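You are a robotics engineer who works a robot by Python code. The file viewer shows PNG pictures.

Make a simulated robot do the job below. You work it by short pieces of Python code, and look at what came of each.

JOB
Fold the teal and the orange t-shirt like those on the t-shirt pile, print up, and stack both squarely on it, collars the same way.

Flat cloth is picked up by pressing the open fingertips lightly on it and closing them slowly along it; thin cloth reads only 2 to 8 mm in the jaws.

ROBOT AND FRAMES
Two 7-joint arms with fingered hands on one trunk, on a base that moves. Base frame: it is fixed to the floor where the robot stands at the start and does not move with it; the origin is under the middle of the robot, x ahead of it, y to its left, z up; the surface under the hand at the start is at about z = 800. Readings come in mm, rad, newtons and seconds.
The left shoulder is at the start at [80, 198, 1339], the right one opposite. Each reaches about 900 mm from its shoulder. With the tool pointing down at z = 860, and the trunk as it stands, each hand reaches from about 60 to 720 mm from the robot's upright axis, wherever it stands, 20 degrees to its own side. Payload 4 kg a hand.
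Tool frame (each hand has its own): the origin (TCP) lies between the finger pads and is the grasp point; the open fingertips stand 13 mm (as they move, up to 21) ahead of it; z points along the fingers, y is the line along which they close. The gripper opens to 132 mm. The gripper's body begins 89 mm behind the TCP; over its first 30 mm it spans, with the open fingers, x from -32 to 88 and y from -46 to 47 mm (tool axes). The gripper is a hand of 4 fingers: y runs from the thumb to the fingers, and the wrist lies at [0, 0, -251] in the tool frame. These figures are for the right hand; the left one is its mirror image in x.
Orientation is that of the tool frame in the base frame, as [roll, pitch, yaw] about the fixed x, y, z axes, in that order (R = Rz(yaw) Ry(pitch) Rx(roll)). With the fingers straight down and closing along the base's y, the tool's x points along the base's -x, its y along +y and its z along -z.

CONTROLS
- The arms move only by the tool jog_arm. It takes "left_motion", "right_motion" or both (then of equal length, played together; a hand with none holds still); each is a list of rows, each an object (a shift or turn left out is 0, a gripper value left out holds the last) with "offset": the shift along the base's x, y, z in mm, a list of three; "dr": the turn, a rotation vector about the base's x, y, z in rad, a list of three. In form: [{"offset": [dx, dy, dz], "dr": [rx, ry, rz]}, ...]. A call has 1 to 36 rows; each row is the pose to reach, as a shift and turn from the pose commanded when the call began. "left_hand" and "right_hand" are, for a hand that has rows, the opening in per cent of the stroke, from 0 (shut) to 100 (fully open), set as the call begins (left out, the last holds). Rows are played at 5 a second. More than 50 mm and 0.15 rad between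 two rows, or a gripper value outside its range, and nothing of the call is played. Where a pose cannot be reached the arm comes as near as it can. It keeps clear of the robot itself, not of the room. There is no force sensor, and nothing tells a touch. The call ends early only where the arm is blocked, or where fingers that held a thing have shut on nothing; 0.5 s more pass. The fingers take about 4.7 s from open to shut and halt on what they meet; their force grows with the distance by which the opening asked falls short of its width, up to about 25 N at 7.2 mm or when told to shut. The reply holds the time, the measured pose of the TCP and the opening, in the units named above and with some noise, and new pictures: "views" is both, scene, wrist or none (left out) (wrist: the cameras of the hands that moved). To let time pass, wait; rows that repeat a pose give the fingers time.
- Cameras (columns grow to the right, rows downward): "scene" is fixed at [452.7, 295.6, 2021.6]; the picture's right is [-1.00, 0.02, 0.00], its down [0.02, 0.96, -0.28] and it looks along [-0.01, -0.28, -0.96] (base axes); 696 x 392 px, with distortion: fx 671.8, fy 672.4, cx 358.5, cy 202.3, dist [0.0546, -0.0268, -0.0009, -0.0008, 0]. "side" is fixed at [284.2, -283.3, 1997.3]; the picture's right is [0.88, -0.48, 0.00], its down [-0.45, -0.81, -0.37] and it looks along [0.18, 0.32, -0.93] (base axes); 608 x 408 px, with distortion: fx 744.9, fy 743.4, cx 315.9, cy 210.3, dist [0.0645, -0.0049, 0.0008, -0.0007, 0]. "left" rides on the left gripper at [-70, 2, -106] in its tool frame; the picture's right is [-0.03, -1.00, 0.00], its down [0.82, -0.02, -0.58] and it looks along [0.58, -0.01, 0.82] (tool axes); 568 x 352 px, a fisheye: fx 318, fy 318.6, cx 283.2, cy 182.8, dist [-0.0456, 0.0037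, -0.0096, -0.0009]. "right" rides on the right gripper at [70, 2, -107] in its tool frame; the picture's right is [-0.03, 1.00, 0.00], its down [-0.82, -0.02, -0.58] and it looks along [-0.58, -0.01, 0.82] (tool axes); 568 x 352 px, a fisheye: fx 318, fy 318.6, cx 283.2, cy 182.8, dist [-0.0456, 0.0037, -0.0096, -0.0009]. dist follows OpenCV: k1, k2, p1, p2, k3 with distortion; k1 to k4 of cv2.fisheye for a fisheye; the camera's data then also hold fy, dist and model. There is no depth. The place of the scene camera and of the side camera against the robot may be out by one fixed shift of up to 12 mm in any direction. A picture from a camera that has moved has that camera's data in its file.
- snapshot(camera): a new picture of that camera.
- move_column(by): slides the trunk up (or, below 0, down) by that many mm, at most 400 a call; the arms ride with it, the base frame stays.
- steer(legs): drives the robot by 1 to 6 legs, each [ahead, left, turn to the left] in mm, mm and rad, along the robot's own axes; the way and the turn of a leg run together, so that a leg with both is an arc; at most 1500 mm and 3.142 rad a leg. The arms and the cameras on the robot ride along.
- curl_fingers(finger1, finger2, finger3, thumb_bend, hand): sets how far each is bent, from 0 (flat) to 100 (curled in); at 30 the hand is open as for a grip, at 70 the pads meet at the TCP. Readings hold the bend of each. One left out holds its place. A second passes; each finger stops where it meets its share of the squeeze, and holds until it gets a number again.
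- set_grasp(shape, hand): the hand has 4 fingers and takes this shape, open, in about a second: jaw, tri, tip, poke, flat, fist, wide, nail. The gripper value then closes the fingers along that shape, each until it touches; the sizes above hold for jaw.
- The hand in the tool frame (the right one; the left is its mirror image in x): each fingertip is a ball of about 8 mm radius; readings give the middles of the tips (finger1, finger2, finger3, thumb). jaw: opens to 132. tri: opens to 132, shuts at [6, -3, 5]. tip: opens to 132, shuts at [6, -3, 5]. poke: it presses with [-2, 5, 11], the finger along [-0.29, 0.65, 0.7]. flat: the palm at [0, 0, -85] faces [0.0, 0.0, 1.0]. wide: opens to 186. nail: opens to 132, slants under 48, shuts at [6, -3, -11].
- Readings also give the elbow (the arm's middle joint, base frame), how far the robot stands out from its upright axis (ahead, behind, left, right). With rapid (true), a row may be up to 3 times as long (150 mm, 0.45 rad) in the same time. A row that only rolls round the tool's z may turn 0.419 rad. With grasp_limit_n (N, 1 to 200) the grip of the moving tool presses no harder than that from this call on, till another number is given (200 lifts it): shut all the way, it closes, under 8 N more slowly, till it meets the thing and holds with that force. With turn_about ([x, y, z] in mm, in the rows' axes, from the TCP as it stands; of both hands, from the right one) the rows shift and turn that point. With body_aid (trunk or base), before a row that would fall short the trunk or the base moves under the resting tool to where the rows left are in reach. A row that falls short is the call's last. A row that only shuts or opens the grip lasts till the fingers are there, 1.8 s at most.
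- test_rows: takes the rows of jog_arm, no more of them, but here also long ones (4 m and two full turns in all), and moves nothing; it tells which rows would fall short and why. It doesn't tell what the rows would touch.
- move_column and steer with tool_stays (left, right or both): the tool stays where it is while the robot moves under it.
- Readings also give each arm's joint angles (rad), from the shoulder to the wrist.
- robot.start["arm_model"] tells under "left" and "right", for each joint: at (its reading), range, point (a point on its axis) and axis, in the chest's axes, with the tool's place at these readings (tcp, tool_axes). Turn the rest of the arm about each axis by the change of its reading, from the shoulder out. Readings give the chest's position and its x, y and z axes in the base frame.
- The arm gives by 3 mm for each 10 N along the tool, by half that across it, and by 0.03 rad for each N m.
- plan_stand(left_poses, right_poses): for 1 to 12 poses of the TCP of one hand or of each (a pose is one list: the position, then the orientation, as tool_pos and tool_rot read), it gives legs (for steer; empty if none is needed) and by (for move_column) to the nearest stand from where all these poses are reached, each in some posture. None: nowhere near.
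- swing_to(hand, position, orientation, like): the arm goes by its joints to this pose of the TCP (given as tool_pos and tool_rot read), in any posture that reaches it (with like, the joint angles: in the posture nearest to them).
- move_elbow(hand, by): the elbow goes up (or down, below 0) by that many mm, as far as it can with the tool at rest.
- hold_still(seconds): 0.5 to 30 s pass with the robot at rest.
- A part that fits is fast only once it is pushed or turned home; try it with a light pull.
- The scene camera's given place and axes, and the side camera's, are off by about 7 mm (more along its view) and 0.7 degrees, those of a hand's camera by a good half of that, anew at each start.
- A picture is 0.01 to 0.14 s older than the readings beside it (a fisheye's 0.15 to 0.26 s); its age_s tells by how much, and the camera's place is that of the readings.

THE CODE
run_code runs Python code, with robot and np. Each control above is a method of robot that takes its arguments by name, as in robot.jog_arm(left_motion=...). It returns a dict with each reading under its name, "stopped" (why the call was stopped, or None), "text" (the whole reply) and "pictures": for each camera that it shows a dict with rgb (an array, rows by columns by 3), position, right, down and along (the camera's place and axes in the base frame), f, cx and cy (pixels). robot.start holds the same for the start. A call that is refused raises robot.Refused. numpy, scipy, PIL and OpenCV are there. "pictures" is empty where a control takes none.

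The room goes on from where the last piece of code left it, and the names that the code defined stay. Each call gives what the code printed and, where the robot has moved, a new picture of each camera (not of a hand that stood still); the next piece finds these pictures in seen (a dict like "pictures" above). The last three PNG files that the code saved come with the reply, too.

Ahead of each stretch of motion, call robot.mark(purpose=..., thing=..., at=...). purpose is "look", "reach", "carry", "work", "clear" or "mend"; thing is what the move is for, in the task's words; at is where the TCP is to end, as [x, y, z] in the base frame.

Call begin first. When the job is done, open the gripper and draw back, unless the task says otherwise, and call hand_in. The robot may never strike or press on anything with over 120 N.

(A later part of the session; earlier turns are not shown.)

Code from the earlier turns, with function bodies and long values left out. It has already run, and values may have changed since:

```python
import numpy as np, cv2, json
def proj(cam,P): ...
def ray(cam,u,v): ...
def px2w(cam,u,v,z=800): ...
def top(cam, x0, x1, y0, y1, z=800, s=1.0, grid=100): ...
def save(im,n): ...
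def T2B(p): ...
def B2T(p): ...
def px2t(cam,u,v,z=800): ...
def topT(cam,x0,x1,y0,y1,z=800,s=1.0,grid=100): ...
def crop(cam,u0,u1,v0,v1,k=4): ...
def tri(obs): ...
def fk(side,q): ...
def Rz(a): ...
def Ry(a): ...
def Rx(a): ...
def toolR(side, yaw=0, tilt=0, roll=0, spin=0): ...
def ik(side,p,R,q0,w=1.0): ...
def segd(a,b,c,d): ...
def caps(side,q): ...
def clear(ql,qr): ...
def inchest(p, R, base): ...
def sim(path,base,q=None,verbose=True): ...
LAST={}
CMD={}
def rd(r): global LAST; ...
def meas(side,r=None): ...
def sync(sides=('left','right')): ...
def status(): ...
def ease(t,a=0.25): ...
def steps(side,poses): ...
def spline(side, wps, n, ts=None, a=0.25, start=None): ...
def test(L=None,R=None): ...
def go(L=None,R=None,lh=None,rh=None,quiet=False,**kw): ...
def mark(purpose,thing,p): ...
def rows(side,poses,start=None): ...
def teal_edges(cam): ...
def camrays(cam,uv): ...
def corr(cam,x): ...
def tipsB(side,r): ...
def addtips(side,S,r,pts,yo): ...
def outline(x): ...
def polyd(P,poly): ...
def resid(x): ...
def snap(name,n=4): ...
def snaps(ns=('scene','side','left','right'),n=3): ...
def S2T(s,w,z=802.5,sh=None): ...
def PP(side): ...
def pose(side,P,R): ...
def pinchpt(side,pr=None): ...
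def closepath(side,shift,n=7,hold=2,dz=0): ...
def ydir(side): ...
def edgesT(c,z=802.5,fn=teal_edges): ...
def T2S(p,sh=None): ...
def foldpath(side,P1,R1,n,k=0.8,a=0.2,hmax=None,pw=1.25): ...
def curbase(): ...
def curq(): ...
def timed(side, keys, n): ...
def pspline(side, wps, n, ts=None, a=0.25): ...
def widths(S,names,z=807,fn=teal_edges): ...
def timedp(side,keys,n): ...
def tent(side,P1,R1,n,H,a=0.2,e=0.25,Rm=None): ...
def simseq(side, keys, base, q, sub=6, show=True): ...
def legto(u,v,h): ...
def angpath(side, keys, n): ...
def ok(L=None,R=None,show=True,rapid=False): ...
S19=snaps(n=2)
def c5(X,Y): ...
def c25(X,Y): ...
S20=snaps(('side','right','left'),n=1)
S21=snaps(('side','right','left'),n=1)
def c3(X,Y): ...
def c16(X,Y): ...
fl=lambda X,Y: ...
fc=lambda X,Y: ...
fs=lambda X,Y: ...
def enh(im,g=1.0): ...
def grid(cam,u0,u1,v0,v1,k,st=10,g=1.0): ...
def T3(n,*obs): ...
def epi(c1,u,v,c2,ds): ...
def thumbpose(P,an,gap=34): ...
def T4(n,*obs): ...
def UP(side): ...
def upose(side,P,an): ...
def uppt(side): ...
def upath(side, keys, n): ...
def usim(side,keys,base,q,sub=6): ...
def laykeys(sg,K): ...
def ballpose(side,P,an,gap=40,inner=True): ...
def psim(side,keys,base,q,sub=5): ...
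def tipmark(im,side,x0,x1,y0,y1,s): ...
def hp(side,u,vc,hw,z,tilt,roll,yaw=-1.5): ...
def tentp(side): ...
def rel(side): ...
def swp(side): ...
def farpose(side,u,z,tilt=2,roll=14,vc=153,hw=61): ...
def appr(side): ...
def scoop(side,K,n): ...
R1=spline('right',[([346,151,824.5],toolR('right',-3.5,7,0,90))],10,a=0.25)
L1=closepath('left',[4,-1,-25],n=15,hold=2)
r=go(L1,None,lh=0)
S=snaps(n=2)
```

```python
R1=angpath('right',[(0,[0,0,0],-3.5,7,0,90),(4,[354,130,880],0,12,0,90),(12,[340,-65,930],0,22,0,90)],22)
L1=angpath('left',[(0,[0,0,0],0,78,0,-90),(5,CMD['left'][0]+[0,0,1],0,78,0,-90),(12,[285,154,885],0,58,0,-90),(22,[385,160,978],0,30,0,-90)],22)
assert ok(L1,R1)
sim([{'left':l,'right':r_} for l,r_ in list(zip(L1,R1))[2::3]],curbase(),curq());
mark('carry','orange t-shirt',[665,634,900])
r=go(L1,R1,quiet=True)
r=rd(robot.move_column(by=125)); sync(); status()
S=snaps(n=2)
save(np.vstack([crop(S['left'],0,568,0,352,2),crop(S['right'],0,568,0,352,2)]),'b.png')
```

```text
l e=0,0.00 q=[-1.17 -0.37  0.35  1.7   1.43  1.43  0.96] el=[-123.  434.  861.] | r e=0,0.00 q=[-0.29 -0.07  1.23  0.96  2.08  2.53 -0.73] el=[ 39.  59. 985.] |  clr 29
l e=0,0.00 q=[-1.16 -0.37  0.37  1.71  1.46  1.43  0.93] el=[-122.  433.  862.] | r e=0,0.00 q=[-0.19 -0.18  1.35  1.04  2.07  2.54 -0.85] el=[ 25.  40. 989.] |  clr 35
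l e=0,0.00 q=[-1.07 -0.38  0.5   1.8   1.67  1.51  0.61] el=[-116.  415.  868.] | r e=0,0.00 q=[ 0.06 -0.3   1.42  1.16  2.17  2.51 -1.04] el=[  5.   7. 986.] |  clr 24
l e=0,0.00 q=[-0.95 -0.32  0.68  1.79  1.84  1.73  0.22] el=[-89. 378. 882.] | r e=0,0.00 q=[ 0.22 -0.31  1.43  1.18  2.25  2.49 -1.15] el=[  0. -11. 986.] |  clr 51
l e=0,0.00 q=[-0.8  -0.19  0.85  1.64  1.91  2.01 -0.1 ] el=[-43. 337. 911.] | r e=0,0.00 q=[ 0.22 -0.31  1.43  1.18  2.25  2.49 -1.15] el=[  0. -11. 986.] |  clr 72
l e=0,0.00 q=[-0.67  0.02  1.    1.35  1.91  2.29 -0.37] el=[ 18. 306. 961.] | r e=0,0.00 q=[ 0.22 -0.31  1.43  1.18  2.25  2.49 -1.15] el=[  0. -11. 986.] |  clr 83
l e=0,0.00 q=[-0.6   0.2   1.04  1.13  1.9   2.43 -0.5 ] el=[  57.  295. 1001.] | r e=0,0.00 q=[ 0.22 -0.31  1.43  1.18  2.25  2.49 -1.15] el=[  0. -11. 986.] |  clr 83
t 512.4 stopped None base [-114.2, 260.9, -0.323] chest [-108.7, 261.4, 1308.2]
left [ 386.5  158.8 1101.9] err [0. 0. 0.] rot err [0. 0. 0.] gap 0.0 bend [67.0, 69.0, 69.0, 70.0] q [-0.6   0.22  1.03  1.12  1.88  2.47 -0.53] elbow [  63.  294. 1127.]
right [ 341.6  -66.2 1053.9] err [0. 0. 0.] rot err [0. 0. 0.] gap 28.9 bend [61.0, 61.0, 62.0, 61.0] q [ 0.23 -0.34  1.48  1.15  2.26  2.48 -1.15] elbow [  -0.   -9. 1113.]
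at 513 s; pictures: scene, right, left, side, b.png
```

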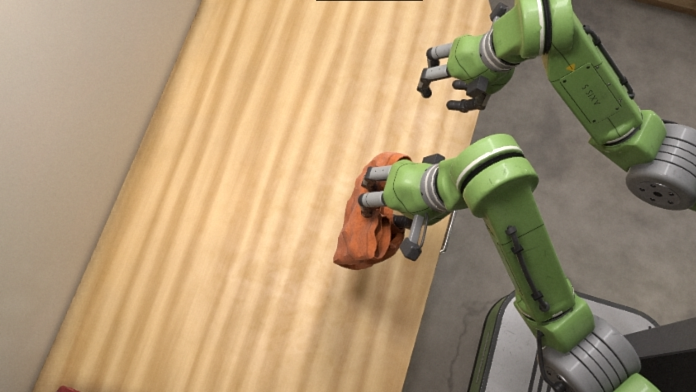

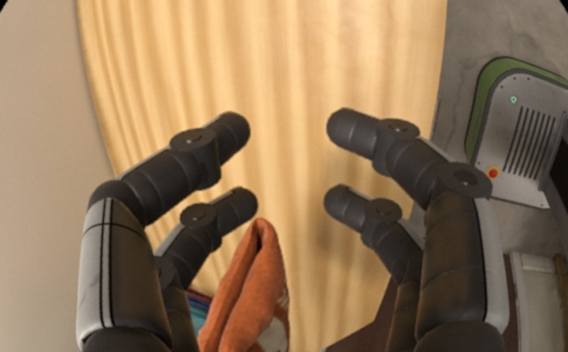

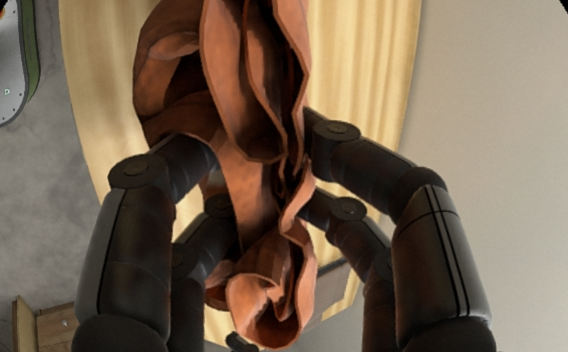

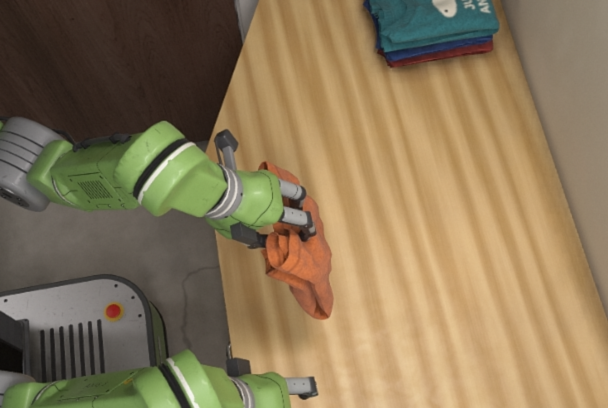

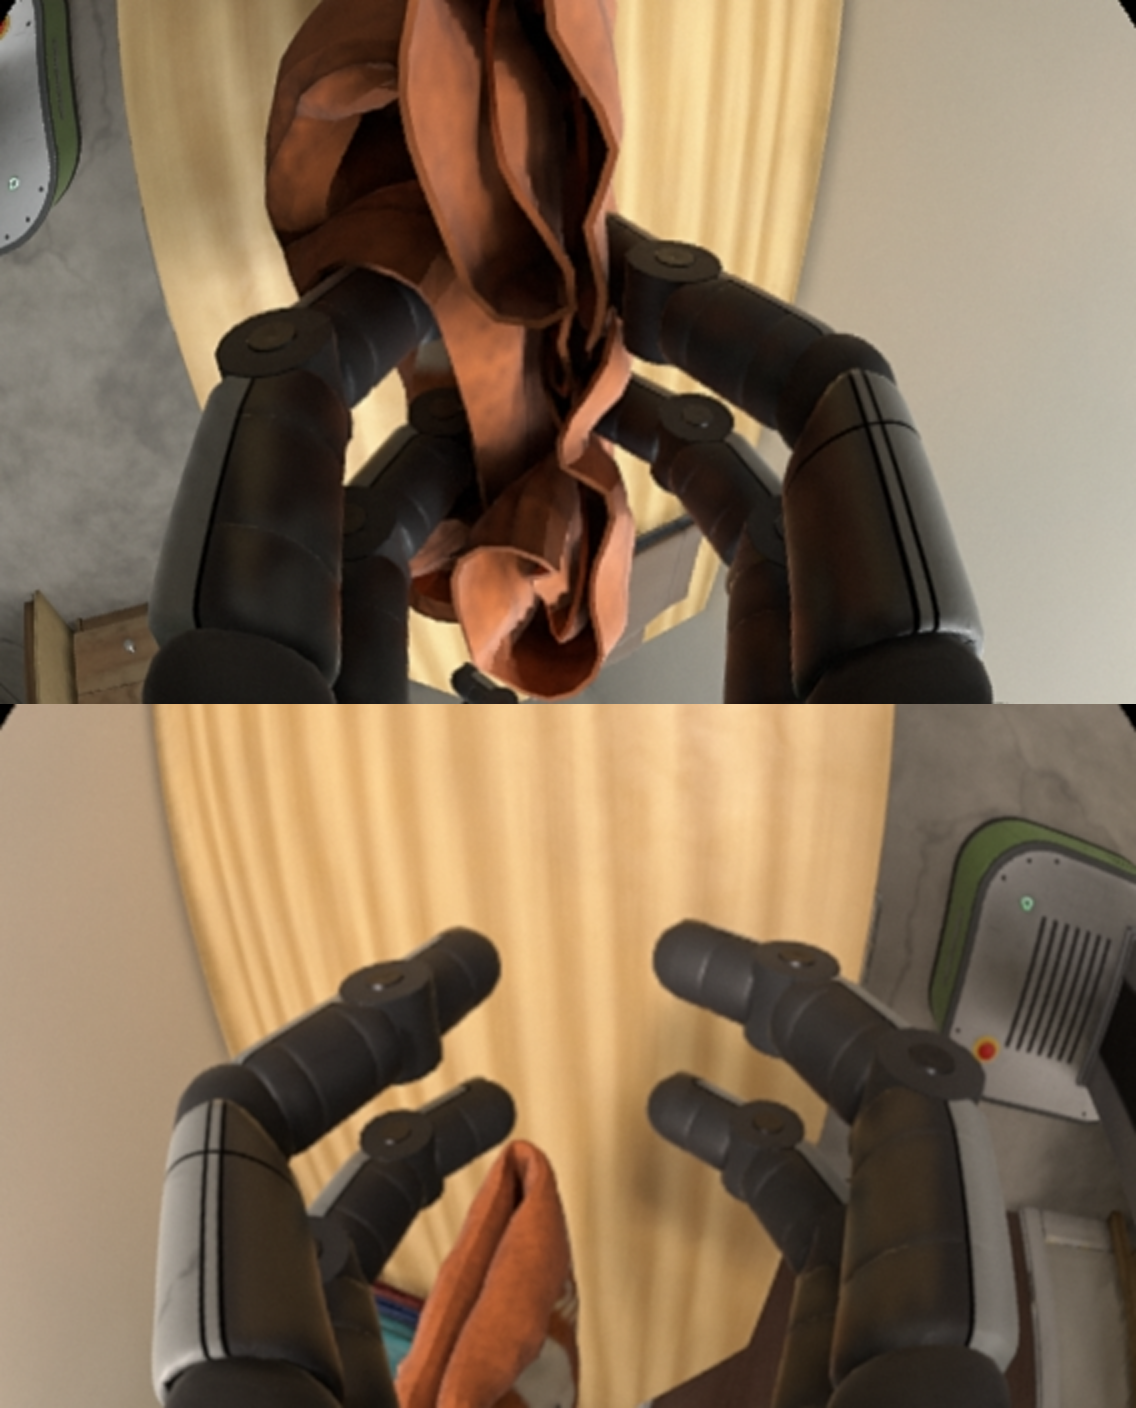

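```python
import linecache
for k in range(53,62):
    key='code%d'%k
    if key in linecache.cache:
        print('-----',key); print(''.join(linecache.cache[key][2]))
status()
```

```text
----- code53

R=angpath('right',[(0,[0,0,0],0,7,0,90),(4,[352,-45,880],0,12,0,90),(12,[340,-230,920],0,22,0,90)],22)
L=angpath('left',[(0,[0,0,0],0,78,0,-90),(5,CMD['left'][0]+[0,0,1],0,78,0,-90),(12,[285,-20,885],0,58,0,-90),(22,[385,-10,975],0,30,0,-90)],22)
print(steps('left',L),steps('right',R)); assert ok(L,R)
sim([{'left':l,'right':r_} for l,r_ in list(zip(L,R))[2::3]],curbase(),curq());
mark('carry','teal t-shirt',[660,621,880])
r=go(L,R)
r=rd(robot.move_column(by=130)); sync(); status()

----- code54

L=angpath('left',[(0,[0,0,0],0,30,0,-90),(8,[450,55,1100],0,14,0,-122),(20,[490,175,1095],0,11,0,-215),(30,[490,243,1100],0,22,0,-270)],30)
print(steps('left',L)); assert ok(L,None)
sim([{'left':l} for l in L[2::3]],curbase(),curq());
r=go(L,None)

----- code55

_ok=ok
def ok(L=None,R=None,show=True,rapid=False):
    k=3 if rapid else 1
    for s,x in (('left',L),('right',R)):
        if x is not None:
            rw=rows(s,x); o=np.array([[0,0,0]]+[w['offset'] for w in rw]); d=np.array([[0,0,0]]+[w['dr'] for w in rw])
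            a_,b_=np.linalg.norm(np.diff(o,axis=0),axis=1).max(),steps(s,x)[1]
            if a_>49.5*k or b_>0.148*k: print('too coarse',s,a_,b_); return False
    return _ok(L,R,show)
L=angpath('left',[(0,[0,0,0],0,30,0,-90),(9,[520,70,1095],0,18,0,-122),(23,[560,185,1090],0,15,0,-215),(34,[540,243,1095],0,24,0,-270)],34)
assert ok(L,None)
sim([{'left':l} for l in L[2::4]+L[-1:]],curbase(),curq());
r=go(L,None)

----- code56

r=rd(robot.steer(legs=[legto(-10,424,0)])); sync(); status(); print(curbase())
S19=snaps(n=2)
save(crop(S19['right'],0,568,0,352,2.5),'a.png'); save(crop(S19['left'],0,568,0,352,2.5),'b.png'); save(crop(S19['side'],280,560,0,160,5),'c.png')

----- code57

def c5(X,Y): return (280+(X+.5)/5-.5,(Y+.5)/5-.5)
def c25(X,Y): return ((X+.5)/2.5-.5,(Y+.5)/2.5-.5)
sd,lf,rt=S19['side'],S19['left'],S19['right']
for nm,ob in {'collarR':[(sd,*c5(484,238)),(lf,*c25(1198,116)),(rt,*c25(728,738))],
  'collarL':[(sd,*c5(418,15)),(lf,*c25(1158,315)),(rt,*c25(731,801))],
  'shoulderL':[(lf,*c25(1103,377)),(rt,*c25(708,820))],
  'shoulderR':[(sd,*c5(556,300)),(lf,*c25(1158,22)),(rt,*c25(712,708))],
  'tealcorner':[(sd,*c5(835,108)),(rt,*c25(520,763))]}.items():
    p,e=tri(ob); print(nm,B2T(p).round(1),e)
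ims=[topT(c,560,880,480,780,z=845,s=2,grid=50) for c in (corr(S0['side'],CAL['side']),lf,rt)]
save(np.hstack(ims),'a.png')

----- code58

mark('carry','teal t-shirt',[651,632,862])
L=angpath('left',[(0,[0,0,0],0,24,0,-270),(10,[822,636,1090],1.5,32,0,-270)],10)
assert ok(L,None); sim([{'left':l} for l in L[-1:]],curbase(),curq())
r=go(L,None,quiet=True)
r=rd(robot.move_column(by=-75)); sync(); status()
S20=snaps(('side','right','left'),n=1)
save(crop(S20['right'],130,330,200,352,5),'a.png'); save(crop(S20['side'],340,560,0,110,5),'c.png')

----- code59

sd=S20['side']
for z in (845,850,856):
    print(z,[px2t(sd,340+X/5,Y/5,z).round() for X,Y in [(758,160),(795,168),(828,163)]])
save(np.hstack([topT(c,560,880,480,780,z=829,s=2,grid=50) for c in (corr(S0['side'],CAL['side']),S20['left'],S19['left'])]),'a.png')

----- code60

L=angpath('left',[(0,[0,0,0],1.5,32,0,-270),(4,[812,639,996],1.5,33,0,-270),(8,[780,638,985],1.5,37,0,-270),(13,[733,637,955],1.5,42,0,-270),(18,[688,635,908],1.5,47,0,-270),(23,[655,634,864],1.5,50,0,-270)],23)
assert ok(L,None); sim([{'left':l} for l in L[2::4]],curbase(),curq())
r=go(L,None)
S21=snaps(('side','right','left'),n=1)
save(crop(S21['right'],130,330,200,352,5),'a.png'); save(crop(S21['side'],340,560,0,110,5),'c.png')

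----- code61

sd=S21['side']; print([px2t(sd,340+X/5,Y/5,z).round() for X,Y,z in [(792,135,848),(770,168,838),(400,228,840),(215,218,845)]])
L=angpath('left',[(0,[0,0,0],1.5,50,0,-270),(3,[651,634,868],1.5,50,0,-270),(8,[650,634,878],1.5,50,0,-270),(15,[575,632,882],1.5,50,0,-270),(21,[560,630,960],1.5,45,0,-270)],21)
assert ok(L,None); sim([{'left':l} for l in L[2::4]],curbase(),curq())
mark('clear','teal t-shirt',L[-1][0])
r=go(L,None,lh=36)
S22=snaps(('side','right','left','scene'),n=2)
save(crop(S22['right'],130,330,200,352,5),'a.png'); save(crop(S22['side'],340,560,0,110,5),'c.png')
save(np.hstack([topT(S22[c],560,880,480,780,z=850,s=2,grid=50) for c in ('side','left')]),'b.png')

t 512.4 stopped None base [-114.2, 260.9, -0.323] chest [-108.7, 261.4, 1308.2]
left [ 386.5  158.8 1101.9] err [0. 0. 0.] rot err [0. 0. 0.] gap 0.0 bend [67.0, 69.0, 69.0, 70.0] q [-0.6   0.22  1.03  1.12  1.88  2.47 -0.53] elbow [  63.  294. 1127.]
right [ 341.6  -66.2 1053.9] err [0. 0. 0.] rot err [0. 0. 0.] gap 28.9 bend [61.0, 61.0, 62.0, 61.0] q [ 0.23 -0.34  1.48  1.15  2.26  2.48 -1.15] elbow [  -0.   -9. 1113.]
at 513 s; pictures: none, as the robot has not moved
```

```python
S=snaps(('side','right','left','scene'),n=1)
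save(crop(S['scene'],0,696,0,392,2),'a.png'); save(crop(S['side'],0,608,0,408,2),'b.png'); save(np.vstack([np.asarray(crop(S['left'],0,568,0,352,1.6)),np.asarray(crop(S['right'],0,568,0,352,1.6))]),'c.png')
L=angpath('left',[(0,[0,0,0],0,30,0,-90),(9,[520,236,1115],0,18,0,-122),(23,[560,351,1110],0,15,0,-215),(34,[540,409,1115],0,24,0,-270)],34)
print(ok(L,None)); sim([{'left':l} for l in L[2::4]+L[-1:]],curbase(),curq());
```

```text
True
l e=0,0.00 q=[-0.52  0.37  0.94  1.02  1.95  2.46 -0.48] el=[  90.  294. 1144.] |  clr 108
l e=0,0.00 q=[-0.35  0.78  0.63  0.79  2.12  2.39 -0.21] el=[ 160.  309. 1199.] |  clr 192
l e=0,0.00 q=[-0.27  0.97  0.44  0.72  2.2   2.33  0.12] el=[ 187.  327. 1223.] |  clr 244
l e=0,0.00 q=[-0.2   1.07  0.32  0.71  2.24  2.3   0.54] el=[ 200.  345. 1232.] |  clr 267
l e=0,0.00 q=[-0.14  1.13  0.22  0.72  2.27  2.28  1.02] el=[ 208.  363. 1237.] |  clr 270
l e=0,0.00 q=[-0.1   1.16  0.17  0.75  2.28  2.29  1.43] el=[ 212.  378. 1236.] |  clr 272
l e=0,0.00 q=[-0.05  1.06  0.2   0.9   2.24  2.36  1.79] el=[ 205.  393. 1210.] |  clr 273
l e=0,0.00 q=[-0.01  0.93  0.24  1.1   2.22  2.41  2.12] el=[ 192.  405. 1177.] |  clr 274
l e=0,0.00 q=[-0.    0.9   0.25  1.16  2.22  2.41  2.22] el=[ 187.  409. 1167.] |  clr 274
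at 513 s; pictures: scene, side, a.png, b.png, c.png
```

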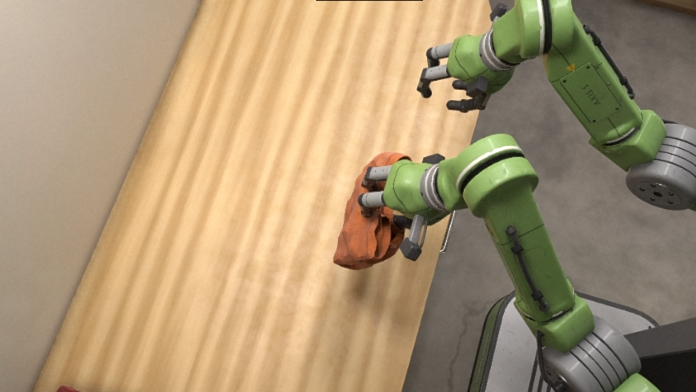

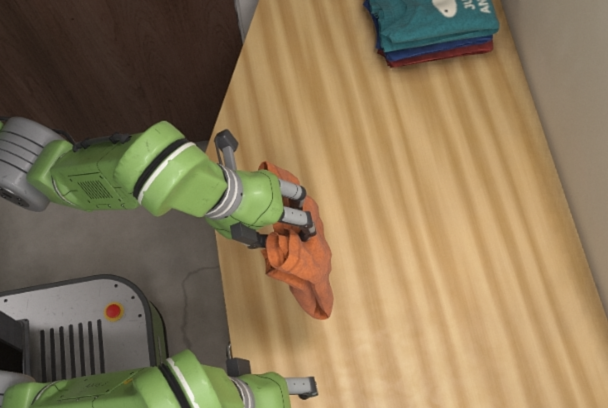

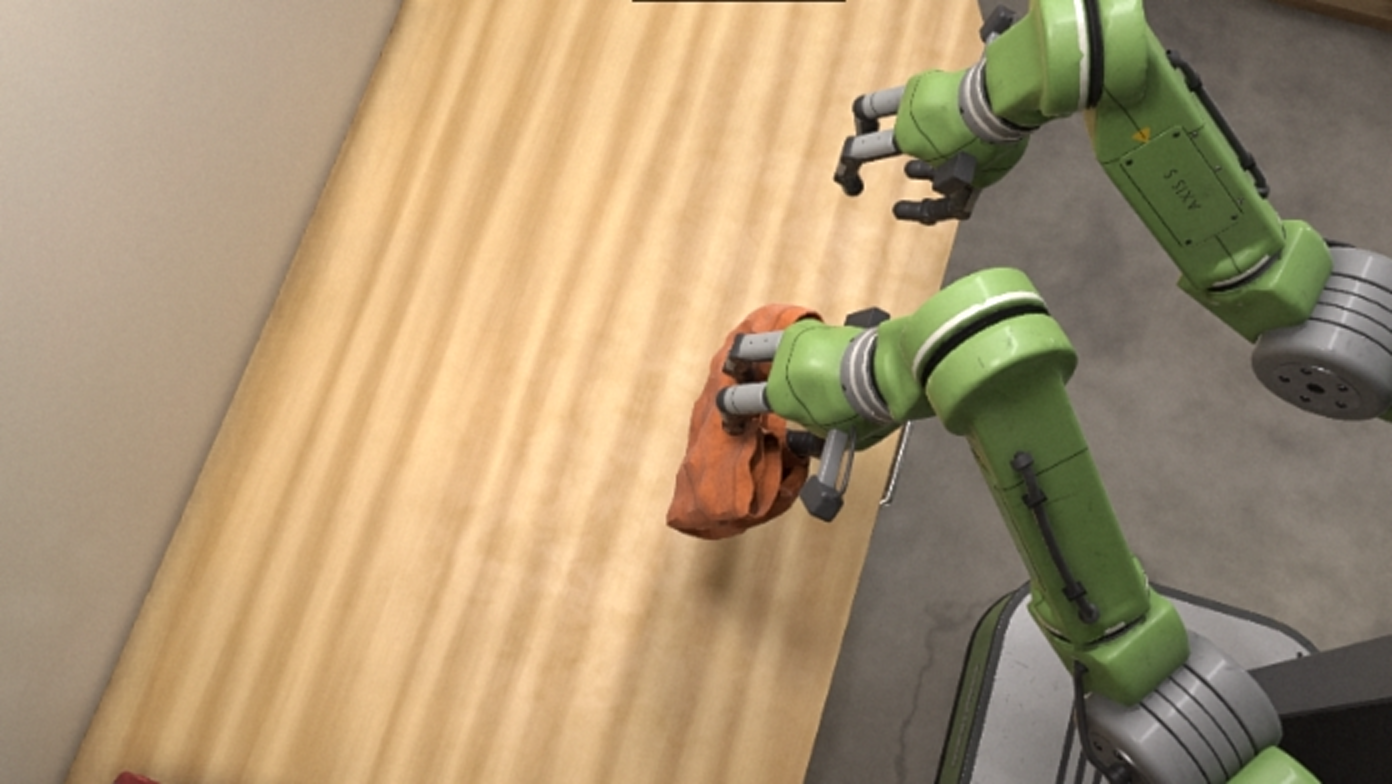

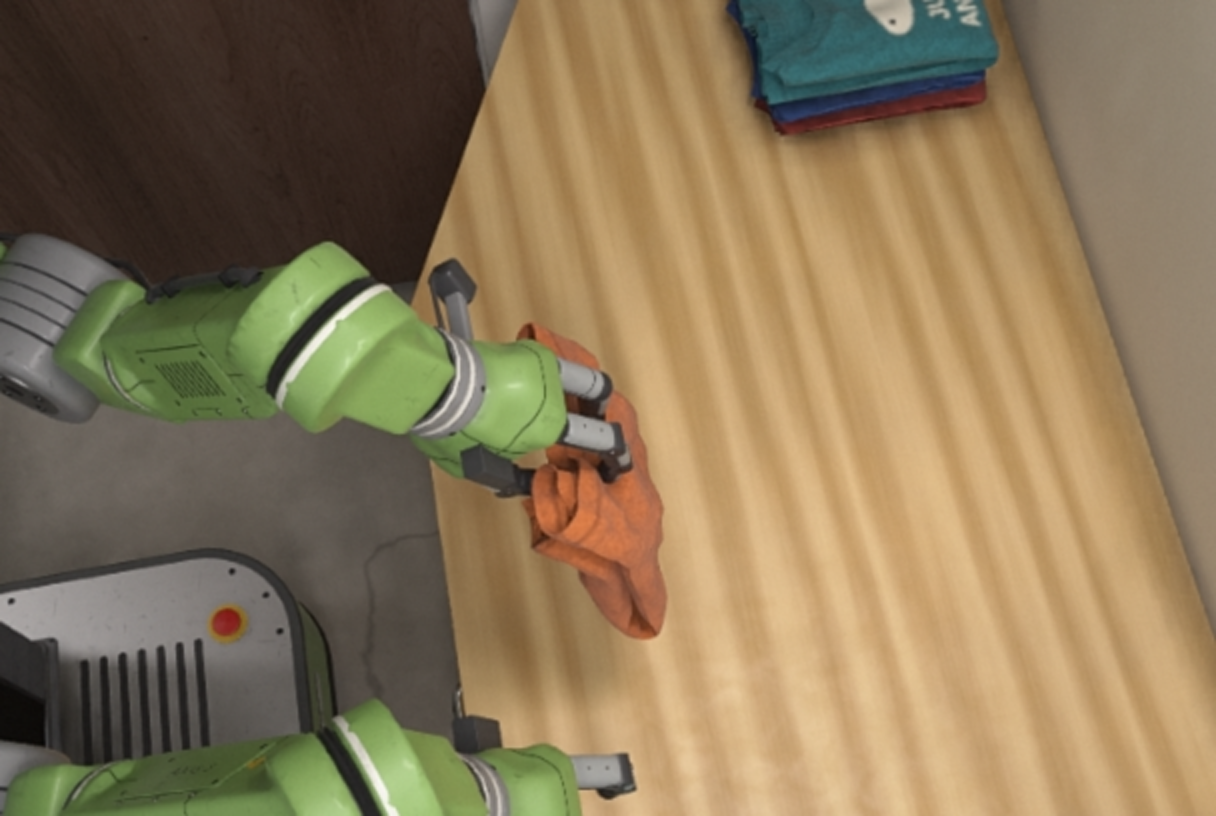

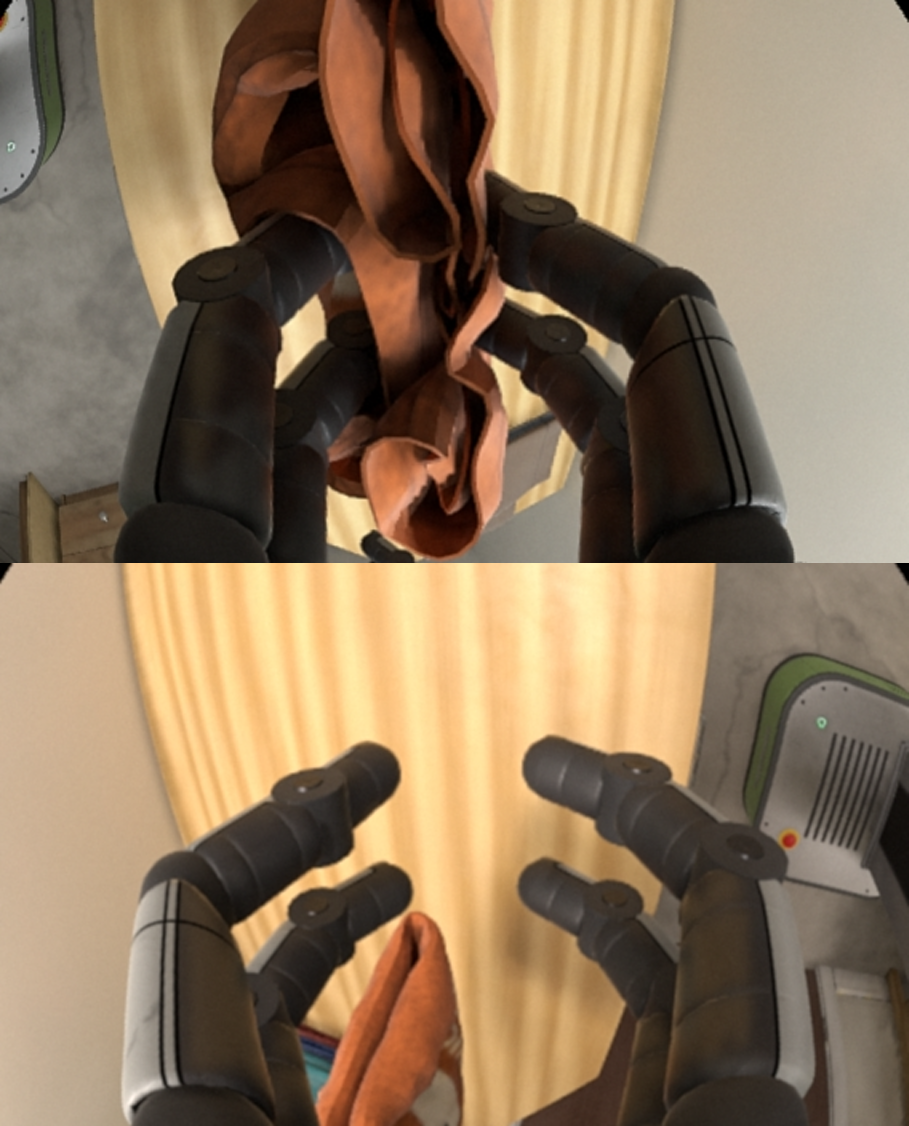

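```python
mark('carry','orange t-shirt',[660,635,900])
L=angpath('left',[(0,[0,0,0],0,30,0,-90),(9,[520,236,1115],0,18,0,-122),(23,[560,351,1110],0,15,0,-215),(34,[540,409,1115],0,24,0,-270)],34)
assert ok(L,None)
r=go(L,None)
assert r['stopped'] is None
r=rd(robot.steer(legs=[legto(-10,424,0)])); sync(); status(); print(curbase())
S=S70=snaps(n=2)
save(crop(S['right'],0,568,0,352,2.5),'a.png'); save(crop(S['left'],0,568,0,352,2.5),'b.png'); save(crop(S['side'],280,560,0,160,5),'c.png')
```

```text
t 519.9 stopped None base [-114.2, 260.9, -0.323] chest [-107.5, 262.1, 1308.2]
left [ 539.9  410.2 1115.3] err [-0.1  1.2  0.3] rot err [ 0.002  0.007 -0.001] gap 0.0 bend [68.0, 69.0, 69.0, 70.0] q [-0.    0.89  0.25  1.19  2.18  2.47  2.18] elbow [ 189.  411. 1164.]
right [ 341.4  -65.3 1054.6] err [-0.2  0.9  0.7] rot err [-0.002 -0.    -0.   ] gap 28.9 bend [61.0, 61.0, 62.0, 61.0] q [ 0.23 -0.35  1.49  1.16  2.26  2.48 -1.15] elbow [  -2.   -8. 1113.]
t 522.9 stopped None base [124.1, 405.0, -0.326] chest [129.6, 405.3, 1308.2]
left [ 719.4  619.9 1114.6] err [0. 0. 0.] rot err [0. 0. 0.] gap 0.0 bend [68.0, 69.0, 69.0, 70.0] q [-0.    0.89  0.25  1.2   2.18  2.46  2.19] elbow [ 367.  621. 1164.]
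right [ 519.8  144.8 1054.4] err [0. 0. 0.] rot err [0. 0. 0.] gap 28.9 bend [61.0, 61.0, 62.0, 61.0] q [ 0.23 -0.35  1.49  1.16  2.26  2.48 -1.15] elbow [ 176.  201. 1113.]
(np.float64(-11.190944669446457), np.float64(423.4389835116807), np.float64(-0.12842412126483724), 1308.2)
at 524 s; pictures: scene, right, left, side, a.png, b.png, c.png
```

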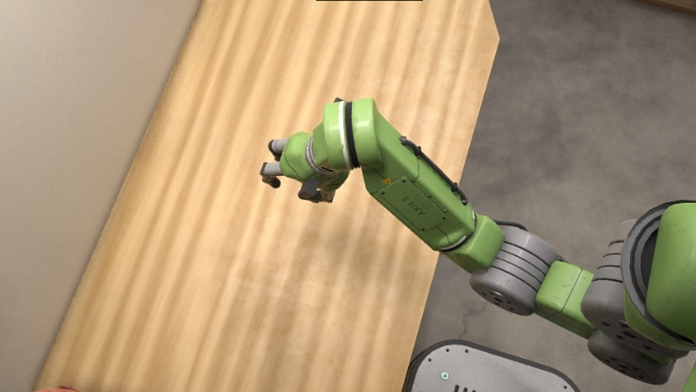

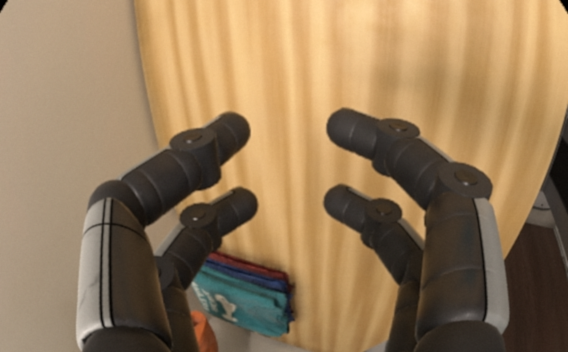

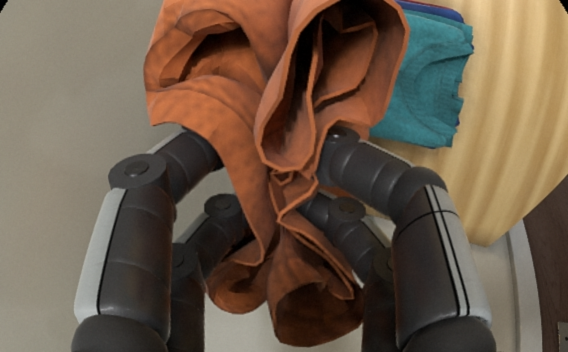

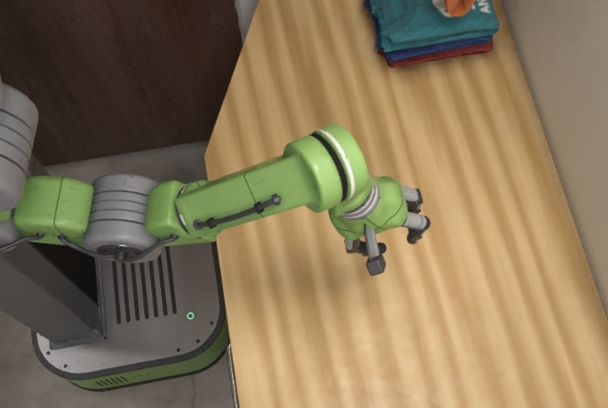

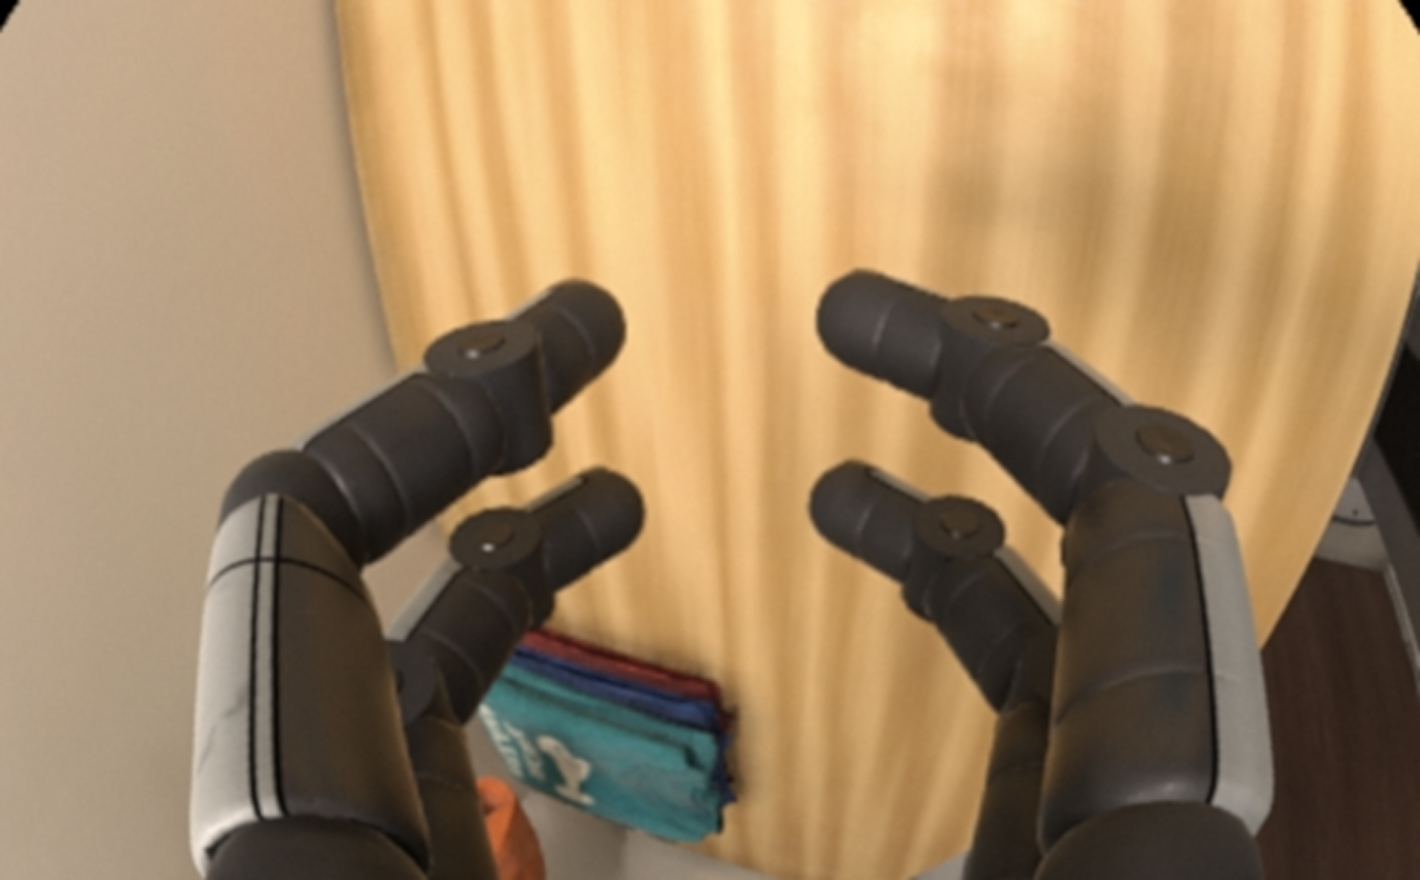

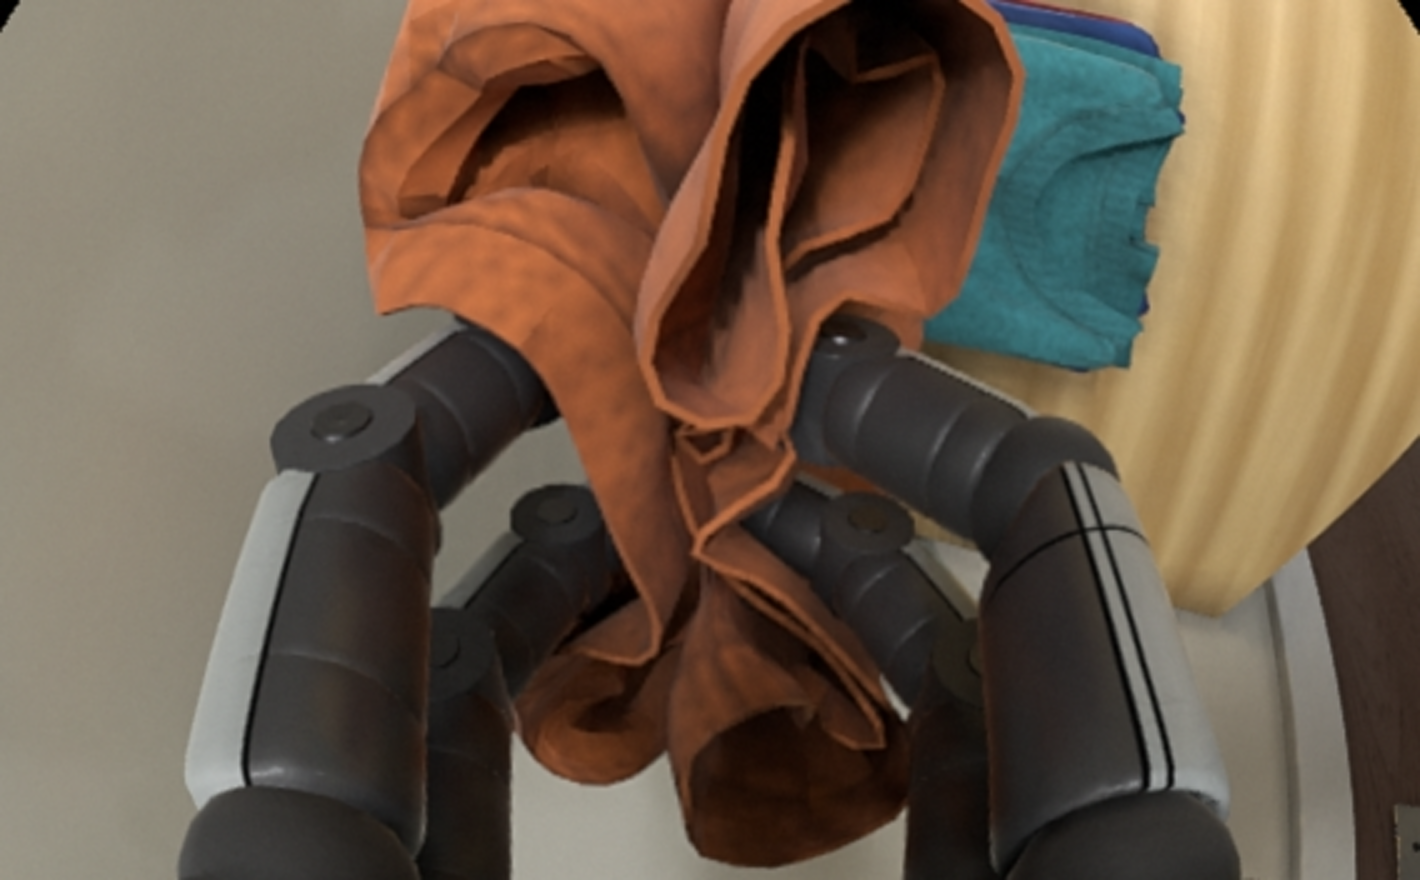

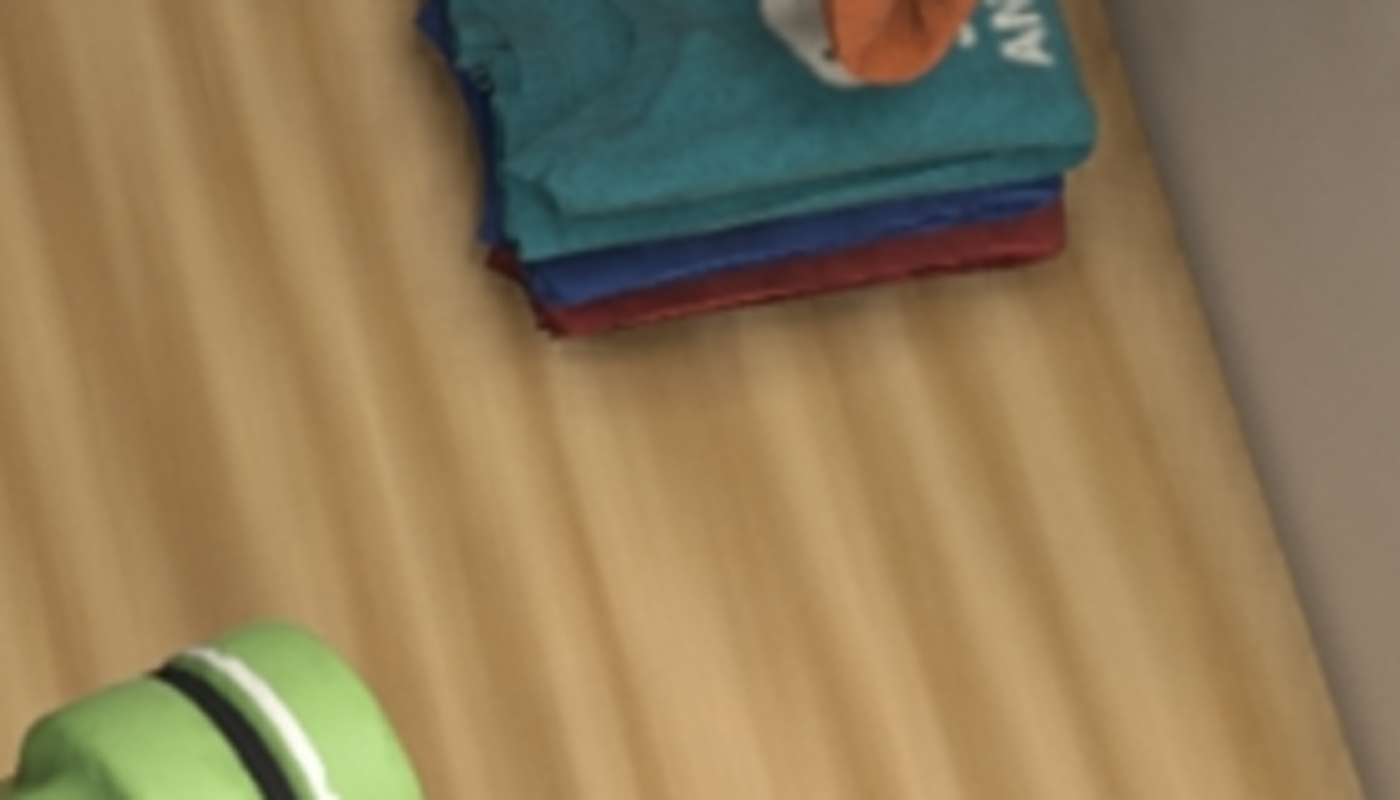

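```python
def c5(X,Y): return (280+(X+.5)/5-.5,(Y+.5)/5-.5)
def c25(X,Y): return ((X+.5)/2.5-.5,(Y+.5)/2.5-.5)
sd,lf,rt=S70['side'],S70['left'],S70['right']
p,e=tri([(sd,*c5(880,72)),(rt,*c25(495,783))]); print('orange corner',B2T(p).round(1),e)
p,e=tri([(S19['side'],*c5(835,108)),(S19['right'],*c25(520,763))]); print('teal corner then',B2T(p).round(1),e)
for nm,ob in {'teal farR':[(sd,*c5(1090,140)),(rt,*c25(486,668))],
 'teal collarR':[(sd,*c5(470,80)),(lf,*c25(1183,128)),(rt,*c25(722,778))],
 'teal shoulderR':[(sd,*c5(503,222)),(lf,*c25(1181,66)),(rt,*c25(717,733))],
 'teal shoulderL':[(lf,*c25(1130,365)),(rt,*c25(705,838))]}.items():
    p,e=tri(ob); print(nm,B2T(p).round(1),e)
save(np.hstack([np.asarray(crop(S19['left'],0,568,0,352,1.5)),np.asarray(crop(S70['left'],0,568,0,352,1.5))]),'a.png')
save(np.hstack([np.asarray(crop(S19['right'],130,330,200,352,4)),np.asarray(crop(S70['right'],130,330,200,352,4))]),'b.png')
save(np.vstack([np.hstack([np.asarray(crop(X['side'],340,560,0,110,3.5)) for X in (S19,S70)]),np.hstack([np.asarray(crop(X['side'],340,560,0,110,3.5)) for X in (S20,S21)])]),'c.png')
```

```text
orange corner [724.  530.9 957.1] [array([1.1, 0.3]), array([0.9, 0.6])]
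teal corner then [715.9 538.  929.4] [array([1.6, 0.4]), array([1.4, 0.9])]
teal farR [824.6 570.6 842.1] [array([-3.7, -1.4]), array([-2.6, -2.3])]
teal collarR [605.6 594.1 866.4] [array([ 1.9, 11.4]), array([ 3.1, 12.6]), array([-4.3,  4.1])]
teal shoulderR [611.3 560.3 844.4] [array([1.4, 5.2]), array([0.9, 4.8]), array([-1.1,  2.6])]
teal shoulderL [612.8 696.5 862.4] [array([-2.1, -1.9]), array([1.2, 1.1])]
at 524 s; pictures: a.png, b.png, c.png
```

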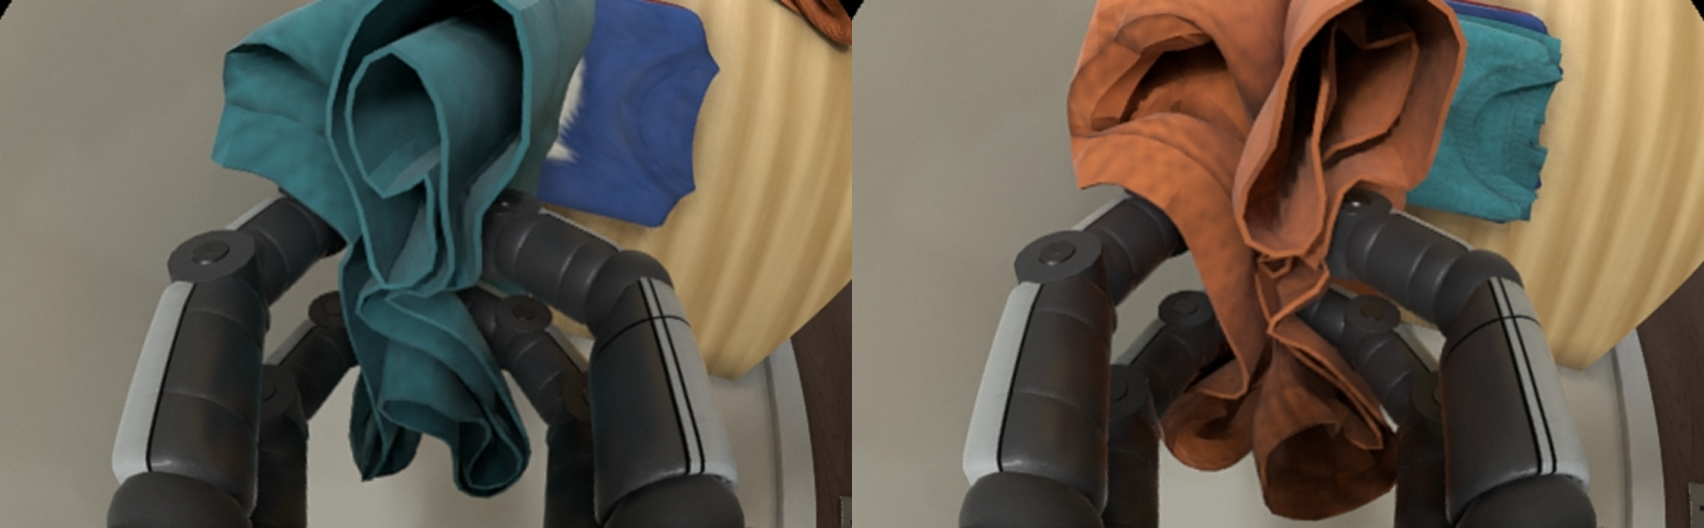

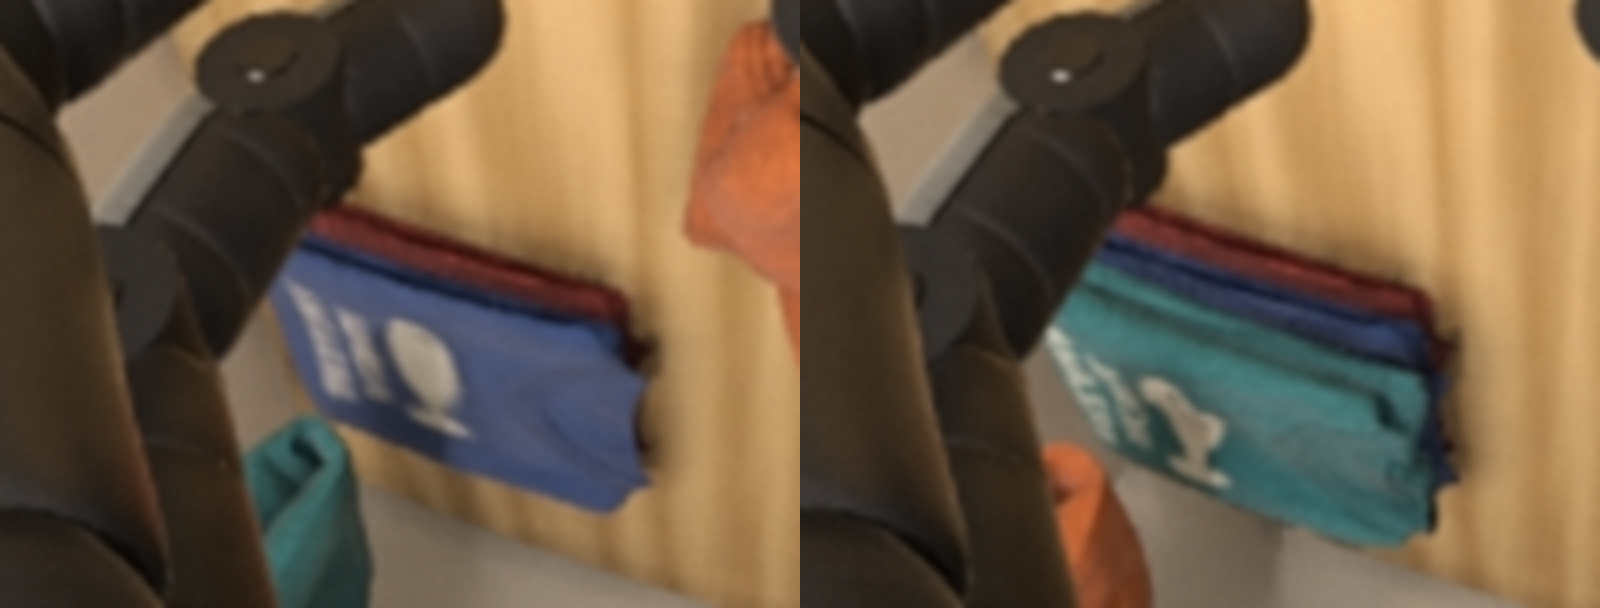

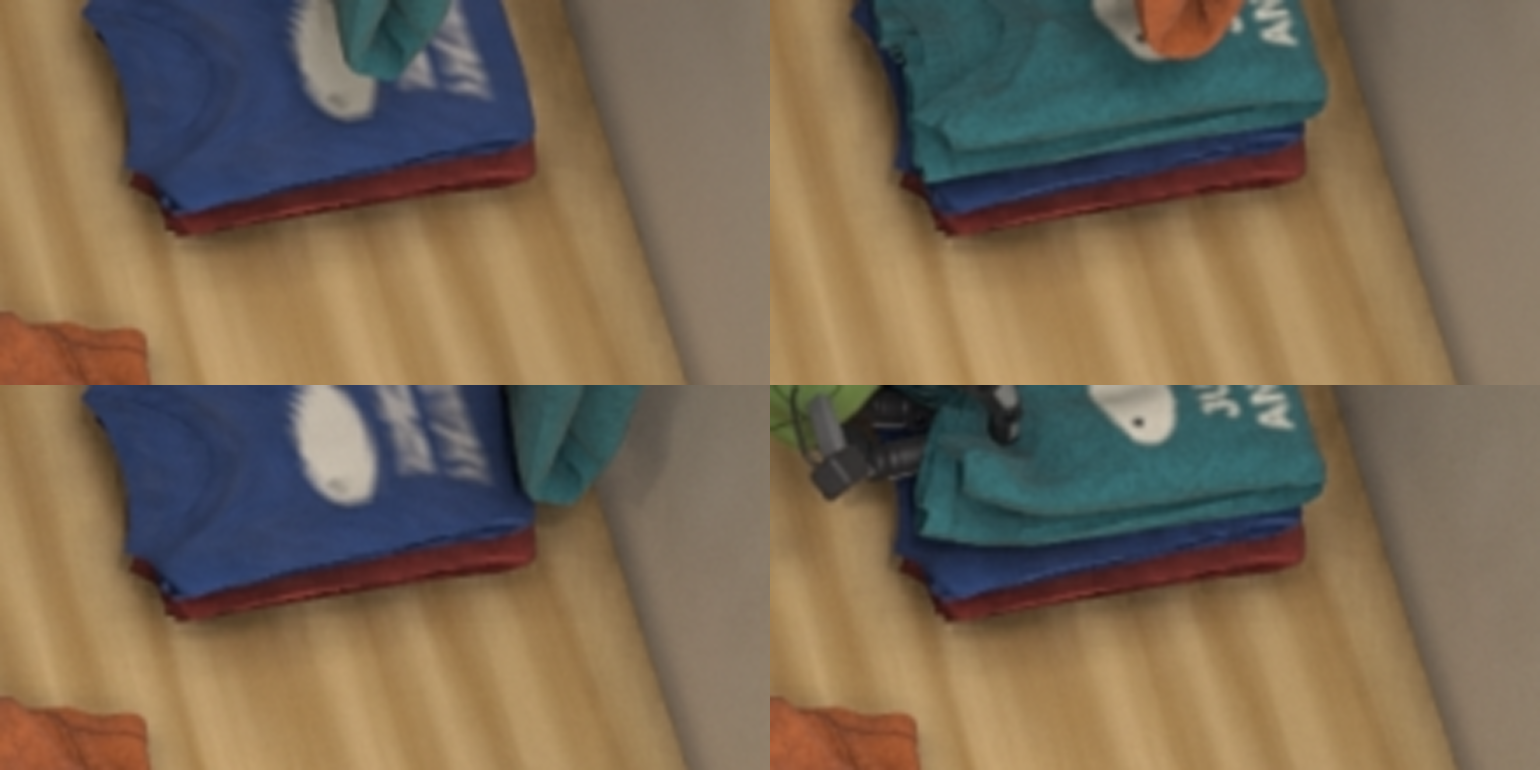

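```python
mark('carry','orange t-shirt',[657,635,897])
L=angpath('left',[(0,[0,0,0],0,24,0,-270),(10,[808,636,1113],1.5,32,0,-270)],10)
assert ok(L,None); sim([{'left':l} for l in L[-1:]],curbase(),curq())
r=go(L,None,quiet=True)
r=rd(robot.move_column(by=-75)); sync(); status()
S=S71=snaps(('side','right','left'),n=1)
save(np.hstack([np.asarray(crop(X['right'],130,330,200,352,4)) for X in (S20,S71)]),'a.png')
save(np.vstack([np.asarray(crop(X['side'],340,560,0,110,5)) for X in (S20,S71)]),'c.png')
```

```text
l e=0,0.00 q=[0.02 1.15 0.02 0.9  2.56 1.84 2.57] el=[ 391.  627. 1209.] |  clr 274
t 528.6 stopped None base [124.0, 405.0, -0.326] chest [128.0, 404.6, 1234.0]
left [ 807.2  635.4 1039.3] err [0. 0. 0.] rot err [0. 0. 0.] gap 0.0 bend [67.0, 69.0, 69.0, 70.0] q [ 0.02  1.15 -0.01  0.97  2.53  1.88  2.55] elbow [ 390.  627. 1128.]
right [518.7 144.1 979.8] err [0. 0. 0.] rot err [0. 0. 0.] gap 28.9 bend [61.0, 61.0, 62.0, 61.0] q [ 0.23 -0.35  1.49  1.16  2.26  2.48 -1.15] elbow [ 176.  201. 1039.]
at 530 s; pictures: scene, right, left, side, a.png, c.png
```

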